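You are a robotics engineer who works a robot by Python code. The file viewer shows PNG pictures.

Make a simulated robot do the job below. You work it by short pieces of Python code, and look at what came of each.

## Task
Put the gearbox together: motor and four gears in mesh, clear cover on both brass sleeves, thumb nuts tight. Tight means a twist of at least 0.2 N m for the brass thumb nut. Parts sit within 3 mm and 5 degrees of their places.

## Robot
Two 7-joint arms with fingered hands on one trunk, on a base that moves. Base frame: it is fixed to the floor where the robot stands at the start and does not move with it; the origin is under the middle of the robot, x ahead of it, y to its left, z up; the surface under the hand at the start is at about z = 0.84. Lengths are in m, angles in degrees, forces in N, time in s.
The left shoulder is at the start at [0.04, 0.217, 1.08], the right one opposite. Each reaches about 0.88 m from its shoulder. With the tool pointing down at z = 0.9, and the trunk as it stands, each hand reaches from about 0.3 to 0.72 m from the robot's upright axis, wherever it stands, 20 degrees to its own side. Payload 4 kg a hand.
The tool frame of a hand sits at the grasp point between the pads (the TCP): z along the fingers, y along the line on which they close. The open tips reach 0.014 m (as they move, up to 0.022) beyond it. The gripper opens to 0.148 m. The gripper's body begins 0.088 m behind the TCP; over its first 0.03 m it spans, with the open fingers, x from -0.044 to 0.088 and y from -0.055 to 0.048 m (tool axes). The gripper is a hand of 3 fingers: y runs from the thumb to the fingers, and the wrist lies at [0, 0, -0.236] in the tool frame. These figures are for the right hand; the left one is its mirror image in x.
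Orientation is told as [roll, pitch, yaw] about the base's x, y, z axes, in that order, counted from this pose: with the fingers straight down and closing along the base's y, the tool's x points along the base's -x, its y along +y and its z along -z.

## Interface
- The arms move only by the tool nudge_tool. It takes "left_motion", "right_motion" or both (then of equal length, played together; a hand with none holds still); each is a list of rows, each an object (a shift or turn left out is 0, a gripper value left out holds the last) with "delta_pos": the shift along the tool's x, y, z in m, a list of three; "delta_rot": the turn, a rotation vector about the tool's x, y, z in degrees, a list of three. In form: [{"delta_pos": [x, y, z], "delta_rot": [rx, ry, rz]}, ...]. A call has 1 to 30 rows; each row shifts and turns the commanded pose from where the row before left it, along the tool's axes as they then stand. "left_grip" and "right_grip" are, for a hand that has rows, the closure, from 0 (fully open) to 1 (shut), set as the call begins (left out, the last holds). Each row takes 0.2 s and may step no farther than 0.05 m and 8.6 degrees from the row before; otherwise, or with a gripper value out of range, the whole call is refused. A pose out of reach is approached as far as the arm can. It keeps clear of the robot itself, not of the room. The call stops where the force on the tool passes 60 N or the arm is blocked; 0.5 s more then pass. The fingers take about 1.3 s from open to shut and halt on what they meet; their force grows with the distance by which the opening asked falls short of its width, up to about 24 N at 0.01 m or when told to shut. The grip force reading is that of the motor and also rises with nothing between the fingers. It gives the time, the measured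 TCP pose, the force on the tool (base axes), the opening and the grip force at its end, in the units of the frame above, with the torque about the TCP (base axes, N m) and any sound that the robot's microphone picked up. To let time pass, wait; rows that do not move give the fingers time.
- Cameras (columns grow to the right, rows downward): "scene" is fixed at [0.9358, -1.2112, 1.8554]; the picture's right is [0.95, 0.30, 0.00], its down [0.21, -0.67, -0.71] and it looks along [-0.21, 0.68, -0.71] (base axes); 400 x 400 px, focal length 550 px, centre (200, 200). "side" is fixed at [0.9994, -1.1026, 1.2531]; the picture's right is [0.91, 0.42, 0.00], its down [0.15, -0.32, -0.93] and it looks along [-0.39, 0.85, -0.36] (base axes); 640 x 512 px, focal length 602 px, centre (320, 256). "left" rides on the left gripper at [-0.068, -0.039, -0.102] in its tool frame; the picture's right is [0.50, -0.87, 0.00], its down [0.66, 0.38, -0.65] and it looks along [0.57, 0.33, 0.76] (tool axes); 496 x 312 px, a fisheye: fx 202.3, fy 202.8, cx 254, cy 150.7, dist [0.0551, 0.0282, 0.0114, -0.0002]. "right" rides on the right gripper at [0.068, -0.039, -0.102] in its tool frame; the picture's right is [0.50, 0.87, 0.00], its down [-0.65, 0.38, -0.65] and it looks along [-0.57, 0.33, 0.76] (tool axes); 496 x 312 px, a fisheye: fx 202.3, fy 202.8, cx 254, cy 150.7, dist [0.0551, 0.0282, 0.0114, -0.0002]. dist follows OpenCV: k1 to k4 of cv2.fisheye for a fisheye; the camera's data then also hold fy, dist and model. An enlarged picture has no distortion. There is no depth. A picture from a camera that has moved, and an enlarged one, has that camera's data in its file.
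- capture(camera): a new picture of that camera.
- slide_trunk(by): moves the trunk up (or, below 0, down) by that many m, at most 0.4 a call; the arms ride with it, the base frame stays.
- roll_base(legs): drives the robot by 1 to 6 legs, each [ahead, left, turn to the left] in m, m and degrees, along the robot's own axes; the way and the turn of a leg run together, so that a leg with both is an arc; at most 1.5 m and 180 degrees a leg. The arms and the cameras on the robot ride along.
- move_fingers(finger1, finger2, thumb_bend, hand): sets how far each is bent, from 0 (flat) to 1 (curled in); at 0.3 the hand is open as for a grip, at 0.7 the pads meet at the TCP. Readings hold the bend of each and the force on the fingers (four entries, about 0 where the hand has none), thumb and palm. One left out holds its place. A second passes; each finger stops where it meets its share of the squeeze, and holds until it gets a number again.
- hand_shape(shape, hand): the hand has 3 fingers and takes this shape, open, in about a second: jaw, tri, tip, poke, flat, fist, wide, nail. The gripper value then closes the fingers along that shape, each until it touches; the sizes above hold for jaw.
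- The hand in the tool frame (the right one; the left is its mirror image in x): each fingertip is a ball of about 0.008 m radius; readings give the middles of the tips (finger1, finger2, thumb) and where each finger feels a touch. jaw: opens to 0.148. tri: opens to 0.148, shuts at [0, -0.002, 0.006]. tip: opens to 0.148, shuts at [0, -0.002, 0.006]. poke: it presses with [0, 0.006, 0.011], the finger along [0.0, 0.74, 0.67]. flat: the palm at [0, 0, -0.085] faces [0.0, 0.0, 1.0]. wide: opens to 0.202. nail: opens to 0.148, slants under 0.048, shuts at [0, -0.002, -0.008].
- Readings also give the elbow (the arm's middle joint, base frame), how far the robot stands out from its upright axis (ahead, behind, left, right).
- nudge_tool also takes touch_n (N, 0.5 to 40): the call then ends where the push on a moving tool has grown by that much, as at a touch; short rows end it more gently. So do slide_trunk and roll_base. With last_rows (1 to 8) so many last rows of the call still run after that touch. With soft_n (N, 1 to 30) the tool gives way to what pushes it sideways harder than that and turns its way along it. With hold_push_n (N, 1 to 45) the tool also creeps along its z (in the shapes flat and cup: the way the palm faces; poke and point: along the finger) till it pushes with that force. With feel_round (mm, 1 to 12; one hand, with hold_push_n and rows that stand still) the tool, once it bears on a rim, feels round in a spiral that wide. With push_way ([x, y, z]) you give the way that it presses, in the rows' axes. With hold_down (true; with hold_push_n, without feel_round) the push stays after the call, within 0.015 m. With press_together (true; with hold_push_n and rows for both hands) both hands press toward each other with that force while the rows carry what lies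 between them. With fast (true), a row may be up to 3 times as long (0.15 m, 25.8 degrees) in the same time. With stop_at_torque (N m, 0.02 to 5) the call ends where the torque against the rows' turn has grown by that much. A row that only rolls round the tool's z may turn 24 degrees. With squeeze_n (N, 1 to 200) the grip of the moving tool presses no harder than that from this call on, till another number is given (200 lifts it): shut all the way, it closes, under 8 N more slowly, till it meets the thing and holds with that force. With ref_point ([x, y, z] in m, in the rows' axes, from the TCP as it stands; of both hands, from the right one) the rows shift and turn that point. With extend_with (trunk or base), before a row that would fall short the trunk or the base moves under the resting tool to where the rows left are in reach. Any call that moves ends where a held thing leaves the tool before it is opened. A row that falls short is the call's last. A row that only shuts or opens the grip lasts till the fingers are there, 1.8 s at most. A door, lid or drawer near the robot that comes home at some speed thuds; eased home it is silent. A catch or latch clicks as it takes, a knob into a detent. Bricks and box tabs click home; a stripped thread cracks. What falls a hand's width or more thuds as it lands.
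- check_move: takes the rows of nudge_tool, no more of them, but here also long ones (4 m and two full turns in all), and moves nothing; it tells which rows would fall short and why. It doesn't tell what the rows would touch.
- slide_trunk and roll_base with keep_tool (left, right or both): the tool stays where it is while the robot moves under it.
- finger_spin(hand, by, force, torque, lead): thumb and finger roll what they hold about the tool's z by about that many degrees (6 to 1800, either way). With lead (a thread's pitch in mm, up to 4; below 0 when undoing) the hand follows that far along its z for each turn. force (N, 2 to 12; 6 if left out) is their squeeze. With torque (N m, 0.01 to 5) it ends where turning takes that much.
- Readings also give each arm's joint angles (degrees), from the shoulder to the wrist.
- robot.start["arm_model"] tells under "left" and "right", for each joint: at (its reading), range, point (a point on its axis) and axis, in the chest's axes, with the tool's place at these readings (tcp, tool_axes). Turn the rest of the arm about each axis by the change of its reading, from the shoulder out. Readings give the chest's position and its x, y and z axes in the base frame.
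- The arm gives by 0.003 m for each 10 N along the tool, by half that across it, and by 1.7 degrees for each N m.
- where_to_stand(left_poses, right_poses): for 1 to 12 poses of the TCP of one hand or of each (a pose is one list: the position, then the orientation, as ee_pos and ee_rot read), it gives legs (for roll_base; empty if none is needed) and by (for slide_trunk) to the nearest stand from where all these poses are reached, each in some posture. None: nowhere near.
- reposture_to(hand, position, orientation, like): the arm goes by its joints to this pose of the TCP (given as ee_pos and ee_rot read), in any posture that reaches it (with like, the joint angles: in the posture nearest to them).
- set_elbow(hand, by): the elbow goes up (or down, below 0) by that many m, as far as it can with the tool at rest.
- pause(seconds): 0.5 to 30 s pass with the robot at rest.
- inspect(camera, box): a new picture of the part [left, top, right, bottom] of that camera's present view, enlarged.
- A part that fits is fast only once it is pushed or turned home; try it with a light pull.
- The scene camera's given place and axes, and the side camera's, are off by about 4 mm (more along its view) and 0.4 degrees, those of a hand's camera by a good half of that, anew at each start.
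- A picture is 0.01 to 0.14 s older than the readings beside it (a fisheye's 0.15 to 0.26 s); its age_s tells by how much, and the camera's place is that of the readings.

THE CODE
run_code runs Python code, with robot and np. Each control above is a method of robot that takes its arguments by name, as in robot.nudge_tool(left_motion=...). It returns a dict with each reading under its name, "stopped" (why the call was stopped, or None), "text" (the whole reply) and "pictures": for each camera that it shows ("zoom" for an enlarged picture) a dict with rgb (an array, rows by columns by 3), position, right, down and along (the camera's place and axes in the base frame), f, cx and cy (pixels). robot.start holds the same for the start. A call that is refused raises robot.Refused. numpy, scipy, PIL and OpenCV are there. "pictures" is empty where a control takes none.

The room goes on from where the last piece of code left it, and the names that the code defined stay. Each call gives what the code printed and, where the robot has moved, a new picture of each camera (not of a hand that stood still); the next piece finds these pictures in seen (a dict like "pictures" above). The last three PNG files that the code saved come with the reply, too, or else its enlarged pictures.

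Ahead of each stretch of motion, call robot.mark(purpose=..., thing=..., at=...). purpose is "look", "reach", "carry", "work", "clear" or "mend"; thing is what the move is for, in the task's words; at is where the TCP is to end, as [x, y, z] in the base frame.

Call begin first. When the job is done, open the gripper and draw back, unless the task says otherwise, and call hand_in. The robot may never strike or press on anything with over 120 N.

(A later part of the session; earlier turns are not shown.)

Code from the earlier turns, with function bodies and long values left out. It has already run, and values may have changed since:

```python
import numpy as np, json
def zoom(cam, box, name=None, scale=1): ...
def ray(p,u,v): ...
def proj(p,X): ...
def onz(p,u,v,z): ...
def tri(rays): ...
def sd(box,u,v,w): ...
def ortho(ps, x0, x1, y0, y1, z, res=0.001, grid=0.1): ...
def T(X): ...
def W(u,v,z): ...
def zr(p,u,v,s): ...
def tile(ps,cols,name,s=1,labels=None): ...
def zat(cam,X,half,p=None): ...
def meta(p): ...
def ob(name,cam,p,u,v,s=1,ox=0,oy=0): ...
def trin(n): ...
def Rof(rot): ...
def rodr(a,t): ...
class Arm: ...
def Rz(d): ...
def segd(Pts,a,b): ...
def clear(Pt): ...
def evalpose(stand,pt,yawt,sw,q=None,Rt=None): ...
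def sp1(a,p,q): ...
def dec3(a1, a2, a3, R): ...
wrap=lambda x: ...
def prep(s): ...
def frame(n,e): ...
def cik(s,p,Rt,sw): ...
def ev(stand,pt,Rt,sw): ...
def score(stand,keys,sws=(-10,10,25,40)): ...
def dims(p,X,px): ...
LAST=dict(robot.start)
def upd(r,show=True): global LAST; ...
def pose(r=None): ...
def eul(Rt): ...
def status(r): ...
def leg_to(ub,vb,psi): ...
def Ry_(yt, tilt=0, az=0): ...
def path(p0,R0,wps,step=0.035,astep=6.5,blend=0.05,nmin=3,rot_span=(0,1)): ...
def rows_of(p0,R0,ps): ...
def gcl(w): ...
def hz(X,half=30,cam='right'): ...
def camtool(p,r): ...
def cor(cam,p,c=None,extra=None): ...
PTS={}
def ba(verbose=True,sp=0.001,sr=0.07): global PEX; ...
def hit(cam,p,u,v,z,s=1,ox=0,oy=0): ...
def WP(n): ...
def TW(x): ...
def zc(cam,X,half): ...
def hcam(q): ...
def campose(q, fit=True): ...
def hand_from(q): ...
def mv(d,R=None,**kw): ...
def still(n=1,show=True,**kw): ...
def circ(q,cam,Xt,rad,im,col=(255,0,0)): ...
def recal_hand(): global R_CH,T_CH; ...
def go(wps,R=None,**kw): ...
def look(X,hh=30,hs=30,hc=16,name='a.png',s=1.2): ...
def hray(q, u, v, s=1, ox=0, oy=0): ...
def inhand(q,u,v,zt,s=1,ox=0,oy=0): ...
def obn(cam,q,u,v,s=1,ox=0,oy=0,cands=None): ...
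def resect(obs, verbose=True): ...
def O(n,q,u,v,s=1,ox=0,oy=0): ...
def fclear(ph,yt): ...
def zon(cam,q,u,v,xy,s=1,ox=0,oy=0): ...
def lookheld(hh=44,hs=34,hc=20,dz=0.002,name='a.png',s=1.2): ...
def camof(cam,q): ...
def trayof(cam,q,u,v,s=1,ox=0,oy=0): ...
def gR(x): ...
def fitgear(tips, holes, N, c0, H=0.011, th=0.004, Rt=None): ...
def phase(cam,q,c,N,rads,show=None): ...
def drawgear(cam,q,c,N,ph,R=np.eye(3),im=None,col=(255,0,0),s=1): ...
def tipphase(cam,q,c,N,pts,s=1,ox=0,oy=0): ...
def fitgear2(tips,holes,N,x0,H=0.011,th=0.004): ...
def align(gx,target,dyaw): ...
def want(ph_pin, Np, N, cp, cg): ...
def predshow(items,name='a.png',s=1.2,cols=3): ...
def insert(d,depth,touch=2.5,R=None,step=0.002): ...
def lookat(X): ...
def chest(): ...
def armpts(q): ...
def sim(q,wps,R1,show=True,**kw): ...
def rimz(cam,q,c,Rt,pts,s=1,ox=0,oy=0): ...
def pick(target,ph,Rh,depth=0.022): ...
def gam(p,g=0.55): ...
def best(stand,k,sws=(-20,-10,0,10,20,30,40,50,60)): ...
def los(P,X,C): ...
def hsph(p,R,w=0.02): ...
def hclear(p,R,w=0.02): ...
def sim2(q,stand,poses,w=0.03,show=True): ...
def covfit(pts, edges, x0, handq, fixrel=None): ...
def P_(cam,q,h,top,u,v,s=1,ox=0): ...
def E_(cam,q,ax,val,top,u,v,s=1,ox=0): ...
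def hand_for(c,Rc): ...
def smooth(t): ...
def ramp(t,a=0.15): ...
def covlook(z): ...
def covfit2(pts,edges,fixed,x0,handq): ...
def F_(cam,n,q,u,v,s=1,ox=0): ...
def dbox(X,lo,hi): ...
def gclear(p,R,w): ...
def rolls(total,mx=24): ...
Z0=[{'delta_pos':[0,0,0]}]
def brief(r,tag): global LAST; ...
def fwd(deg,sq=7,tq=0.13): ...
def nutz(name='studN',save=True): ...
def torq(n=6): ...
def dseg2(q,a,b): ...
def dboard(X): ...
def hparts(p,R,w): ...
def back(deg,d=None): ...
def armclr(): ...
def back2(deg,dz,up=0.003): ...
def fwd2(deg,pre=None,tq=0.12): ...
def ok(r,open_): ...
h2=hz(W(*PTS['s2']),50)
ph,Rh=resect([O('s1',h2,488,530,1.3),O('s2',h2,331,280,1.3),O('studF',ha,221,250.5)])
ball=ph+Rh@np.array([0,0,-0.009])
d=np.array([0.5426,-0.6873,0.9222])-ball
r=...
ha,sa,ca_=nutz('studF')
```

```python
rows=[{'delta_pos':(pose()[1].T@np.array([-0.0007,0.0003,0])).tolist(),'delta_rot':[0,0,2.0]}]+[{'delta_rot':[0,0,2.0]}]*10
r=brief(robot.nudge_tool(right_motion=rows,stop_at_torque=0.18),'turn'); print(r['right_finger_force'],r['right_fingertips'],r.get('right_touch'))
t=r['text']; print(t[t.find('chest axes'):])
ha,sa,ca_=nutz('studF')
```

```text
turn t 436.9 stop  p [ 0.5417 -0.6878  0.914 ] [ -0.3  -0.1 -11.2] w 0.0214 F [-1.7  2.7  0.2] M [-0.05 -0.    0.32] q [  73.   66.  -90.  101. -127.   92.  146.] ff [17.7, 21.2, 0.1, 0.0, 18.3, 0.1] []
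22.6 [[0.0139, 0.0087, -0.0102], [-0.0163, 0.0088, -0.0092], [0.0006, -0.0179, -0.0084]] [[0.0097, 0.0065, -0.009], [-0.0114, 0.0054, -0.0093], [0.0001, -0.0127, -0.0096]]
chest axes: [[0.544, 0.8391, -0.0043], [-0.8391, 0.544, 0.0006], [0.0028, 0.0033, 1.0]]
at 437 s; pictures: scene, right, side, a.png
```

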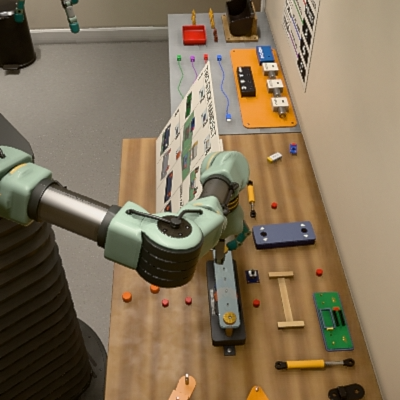

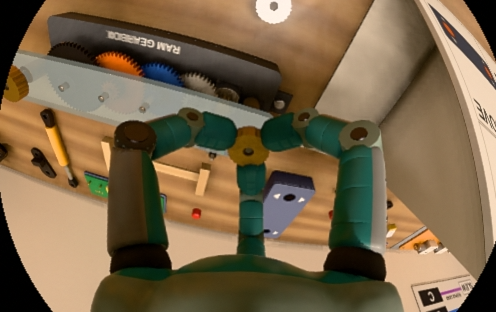

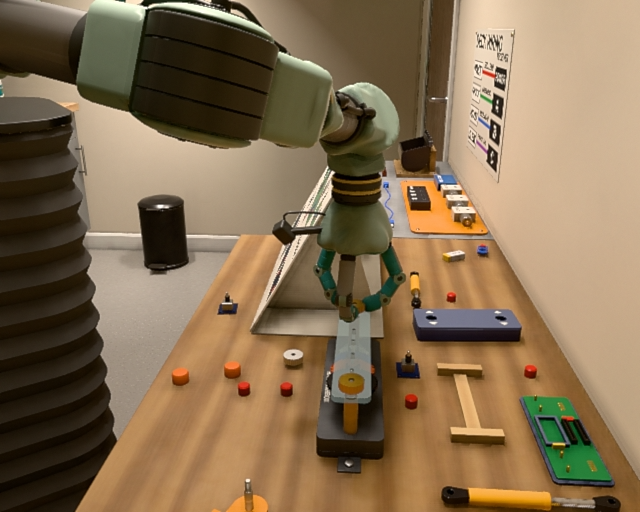

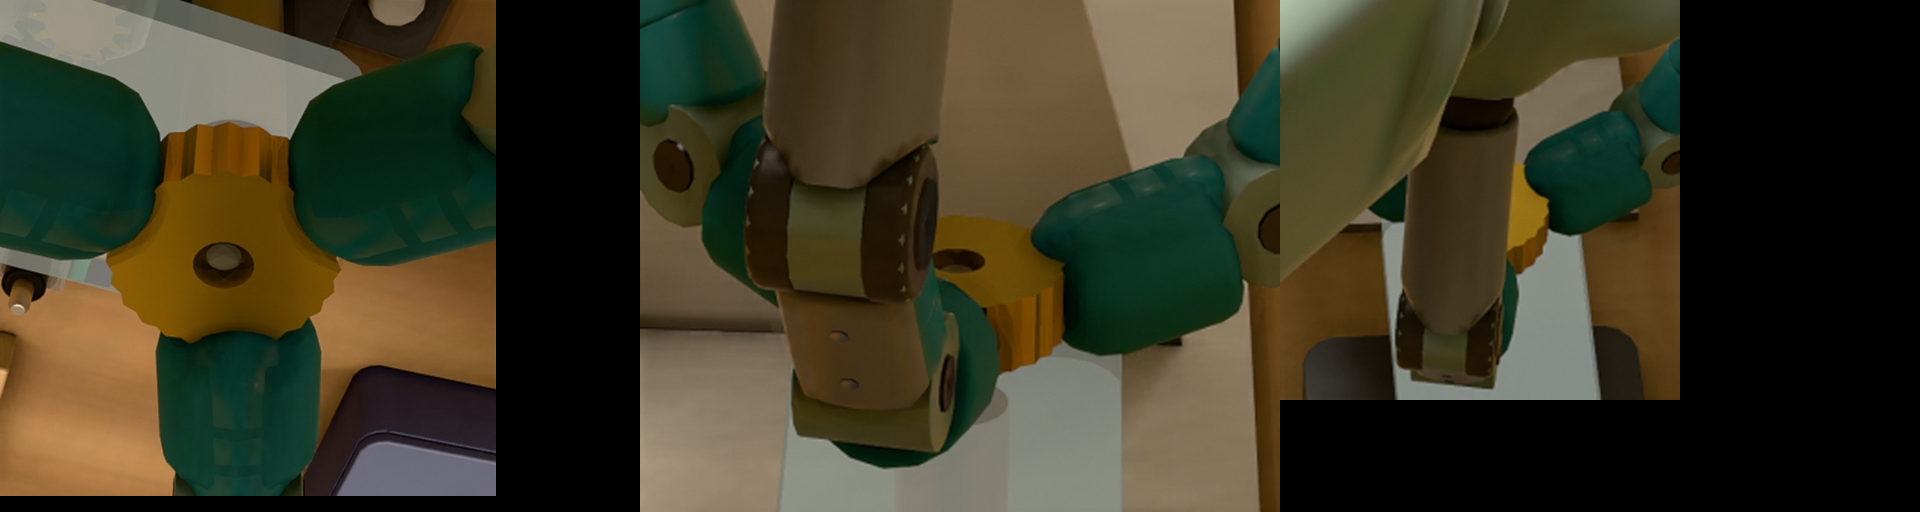

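```python
END=np.array([0.52,-0.79,1.04])
robot.mark(purpose='clear',thing='brass thumb nut',at=W(*END).tolist())
r=brief(robot.nudge_tool(right_motion=Z0,right_grip=gcl(0.036)),'open'); print(r['right_fingertips'])
p0,R0=pose(); c,Rc=chest(); st=(c[0],c[1],36.1,c[2])
w1=[p0+[0,-0.0005,0.02],p0+[0,-0.02,0.05]]
pp=path(p0,R0,(w1,R0),step=0.004,blend=0.012); q1=sim2(np.array(LAST['right_joint angles']),st,pp,w=0.036)
pp=path(w1[-1],R0,([(0.535,-0.76,1.0),END],Ry_(0)),step=0.01); sim2(q1,st,pp,w=0.036)
def hclear_open(p,R):
    s=hsph(p,R,0.076)+[(p+R@np.array(t),0.011) for t in ([0.071,0.041,0.006],[-0.071,0.041,0.006],[0,-0.082,0.006],[0.065,0.038,-0.03],[-0.065,0.038,-0.03],[0,-0.076,-0.03])]
    return min(dboard(x)-r for x,r in s)
print(min(hclear_open(p,R) for p,R in pp))
if max(r['right_finger forces'])<1.5:
    go(w1,step=0.014,blend=0.012)
    go([(0.535,-0.76,1.0),END],Ry_(0),width=0.148,step=0.022,still=2)
```

```text
open t 438.1 stop  p [ 0.5425 -0.6902  0.9136] [ -0.4  -0.1 -12. ] w 0.0354 F [-0.   1.1  0.1] M [0.01 0.01 0.05] q [  73.   66.  -90.  100. -127.   92.  147.] ff [0.1, 0.0, 0.0, 0.0, 0.0, 0.0] []
[[0.0233, 0.0143, -0.008], [-0.0214, 0.0133, -0.0079], [0.0003, -0.0265, -0.0072]]
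q [  79.   70.  -90.  103. -126.   98.  142.] sw 5 err 0.0000 arm clr 0.026 hand clr 0.014 margin 26 elbow [ 0.42 -0.96  1.24]
q [  89.   84.  -89.  111. -126.  110.  118.] sw -1 err 0.0000 arm clr 0.077 hand clr 0.031 margin 31 elbow [ 0.37 -1.03  1.27]
0.022994487110314397
t 439.8 stopped None | p [ 0.5417 -0.7065  0.9644] rpy [ -0.3   0.  -12. ] w 0.0355 grip 0.0
  F [-0.   0.2  1.2] M [ 0.02 -0.01  0.01] q [  78.9   70.2  -88.6  104.1 -126.5   98.9  142.3] sw 4 elbow [ 0.417 -0.954  1.247] clr [0.075 0.306] chest z 1.2713
  tips [[0.0228, 0.0137, -0.0083], [-0.0214, 0.0133, -0.0079], [0.0003, -0.0265, -0.0072]] ff [0.1, 0.0, 0.1, 0.0, 0.0, 0.1] bend [0.64, 0.65, 0.53]
  extra {"right joints allow a turn about the tool's z of": [30.0, -320.0]}
  err mm [-0.71  3.7   0.8 ] deg [0.12 0.08 0.  ]
t 441.8 stopped None | p [ 0.52   -0.7941  1.0392] rpy [ 0.4 -0.3 -0. ] w 0.147 grip 0.0
  F [-0.1  0.   0.5] M [ 0.01 -0.    0.02] q [  87.3   85.   -86.   112.2 -125.8  110.5  117.7] sw -1 elbow [ 0.363 -1.032  1.269] clr [0.193 0.35 ] chest z 1.2716
  tips [[0.0711, 0.0418, 0.0059], [-0.0708, 0.0415, 0.0058], [-0.0004, -0.0822, 0.0061]] ff [0.1, 0.0, 0.0, 0.1, 0.0, 0.1] bend [0.29, 0.29, 0.31]
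  extra {'left_mean force': [-0.33, 0.12, -0.67], 'right_mean force': [0.13, -0.14, 0.06], "right joints allow a turn about the tool's z of": [50.0, -290.0]}
  err mm [-0.01 -4.06 -0.8 ] deg [ 0.4 -0.3  0. ]
at 442 s; pictures: scene, right, side
```

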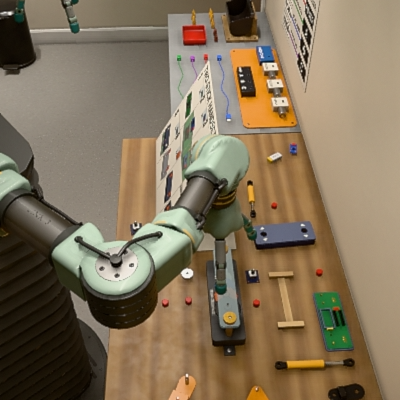

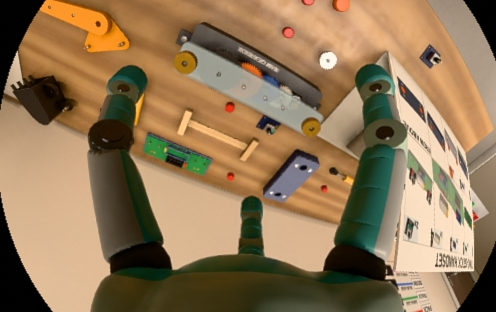

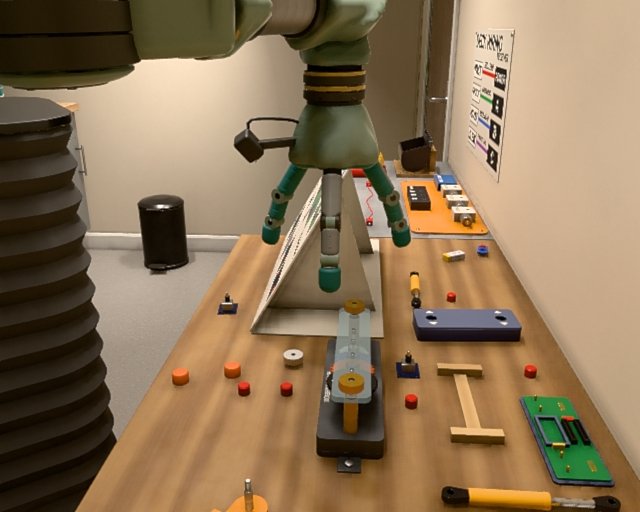

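```python
a=hz(W(0.5423,-0.73,0.895),36); b=hz(W(0.5423,-0.80,0.895),40); c_=zc('side',W(0.5423,-0.79,0.895),80)
tile([a,b,c_],3,'a.png',1.0)
s1n=zc('side',W(*(PTS['studN']+[0,0,0.002])),30); s1f=zc('side',W(*(PTS['studF']+[0,0,0.002])),30)
tile([s1n,s1f],2,'b.png',1.0)
now=robot.capture(camera='side')['pictures']['side']['rgb']; st0=robot.start['pictures']['side']['rgb']
df=np.clip(np.abs(now.astype(int)-st0.astype(int))*2,0,255).astype(np.uint8)
tile([st0,now,df],3,'c.png',1.0)
```

```text
at 442 s; pictures: a.png, b.png, c.png
```

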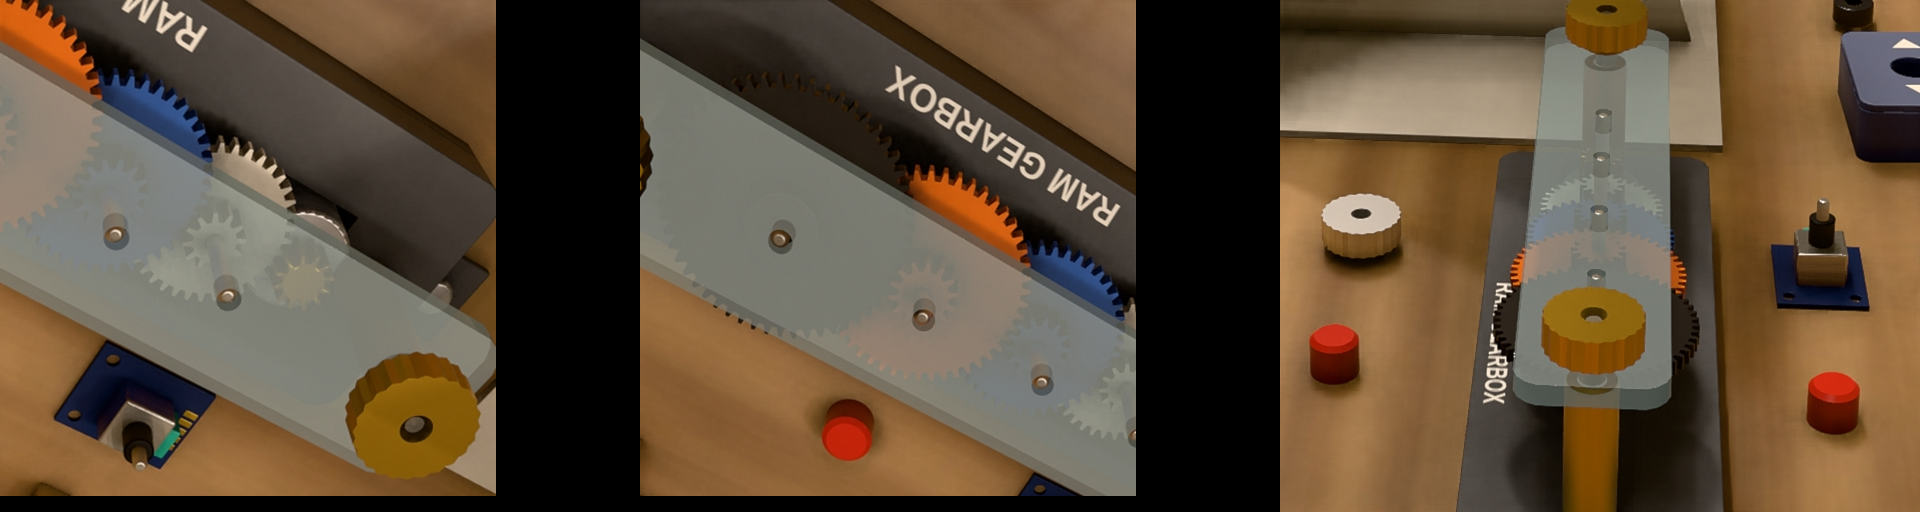

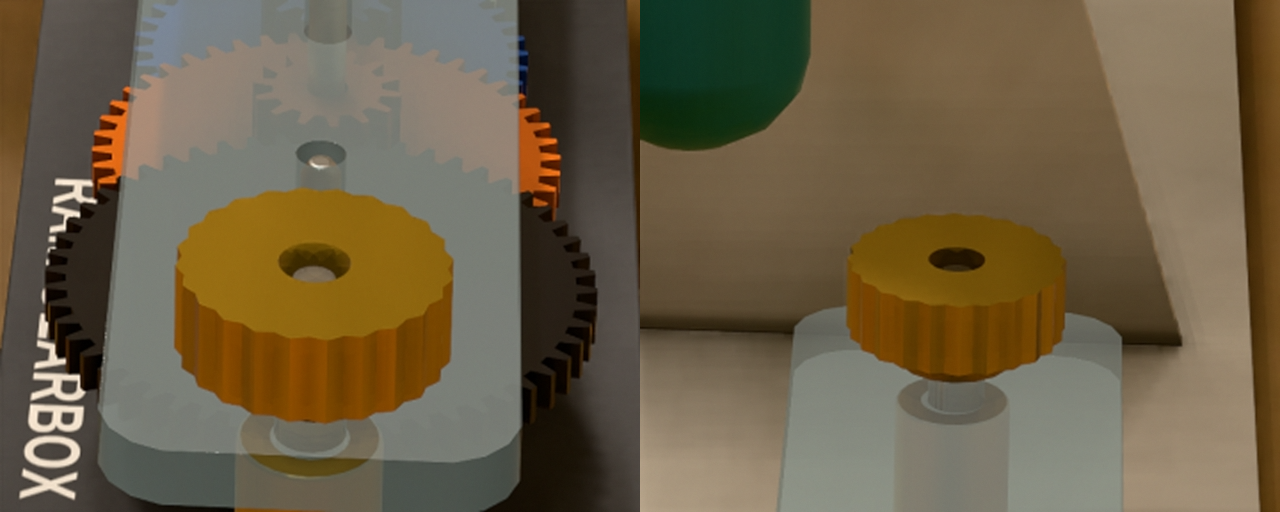

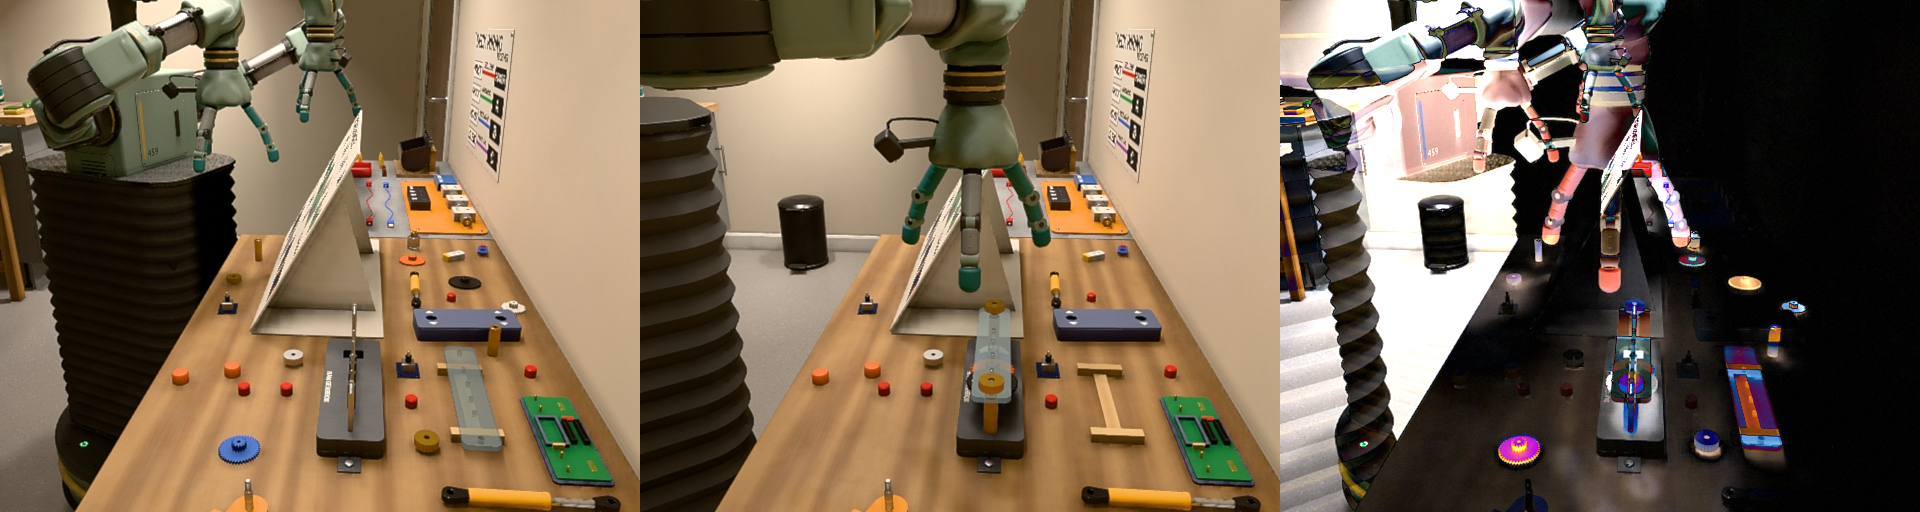

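Request:
hand_in()

```text
Handed in.
```

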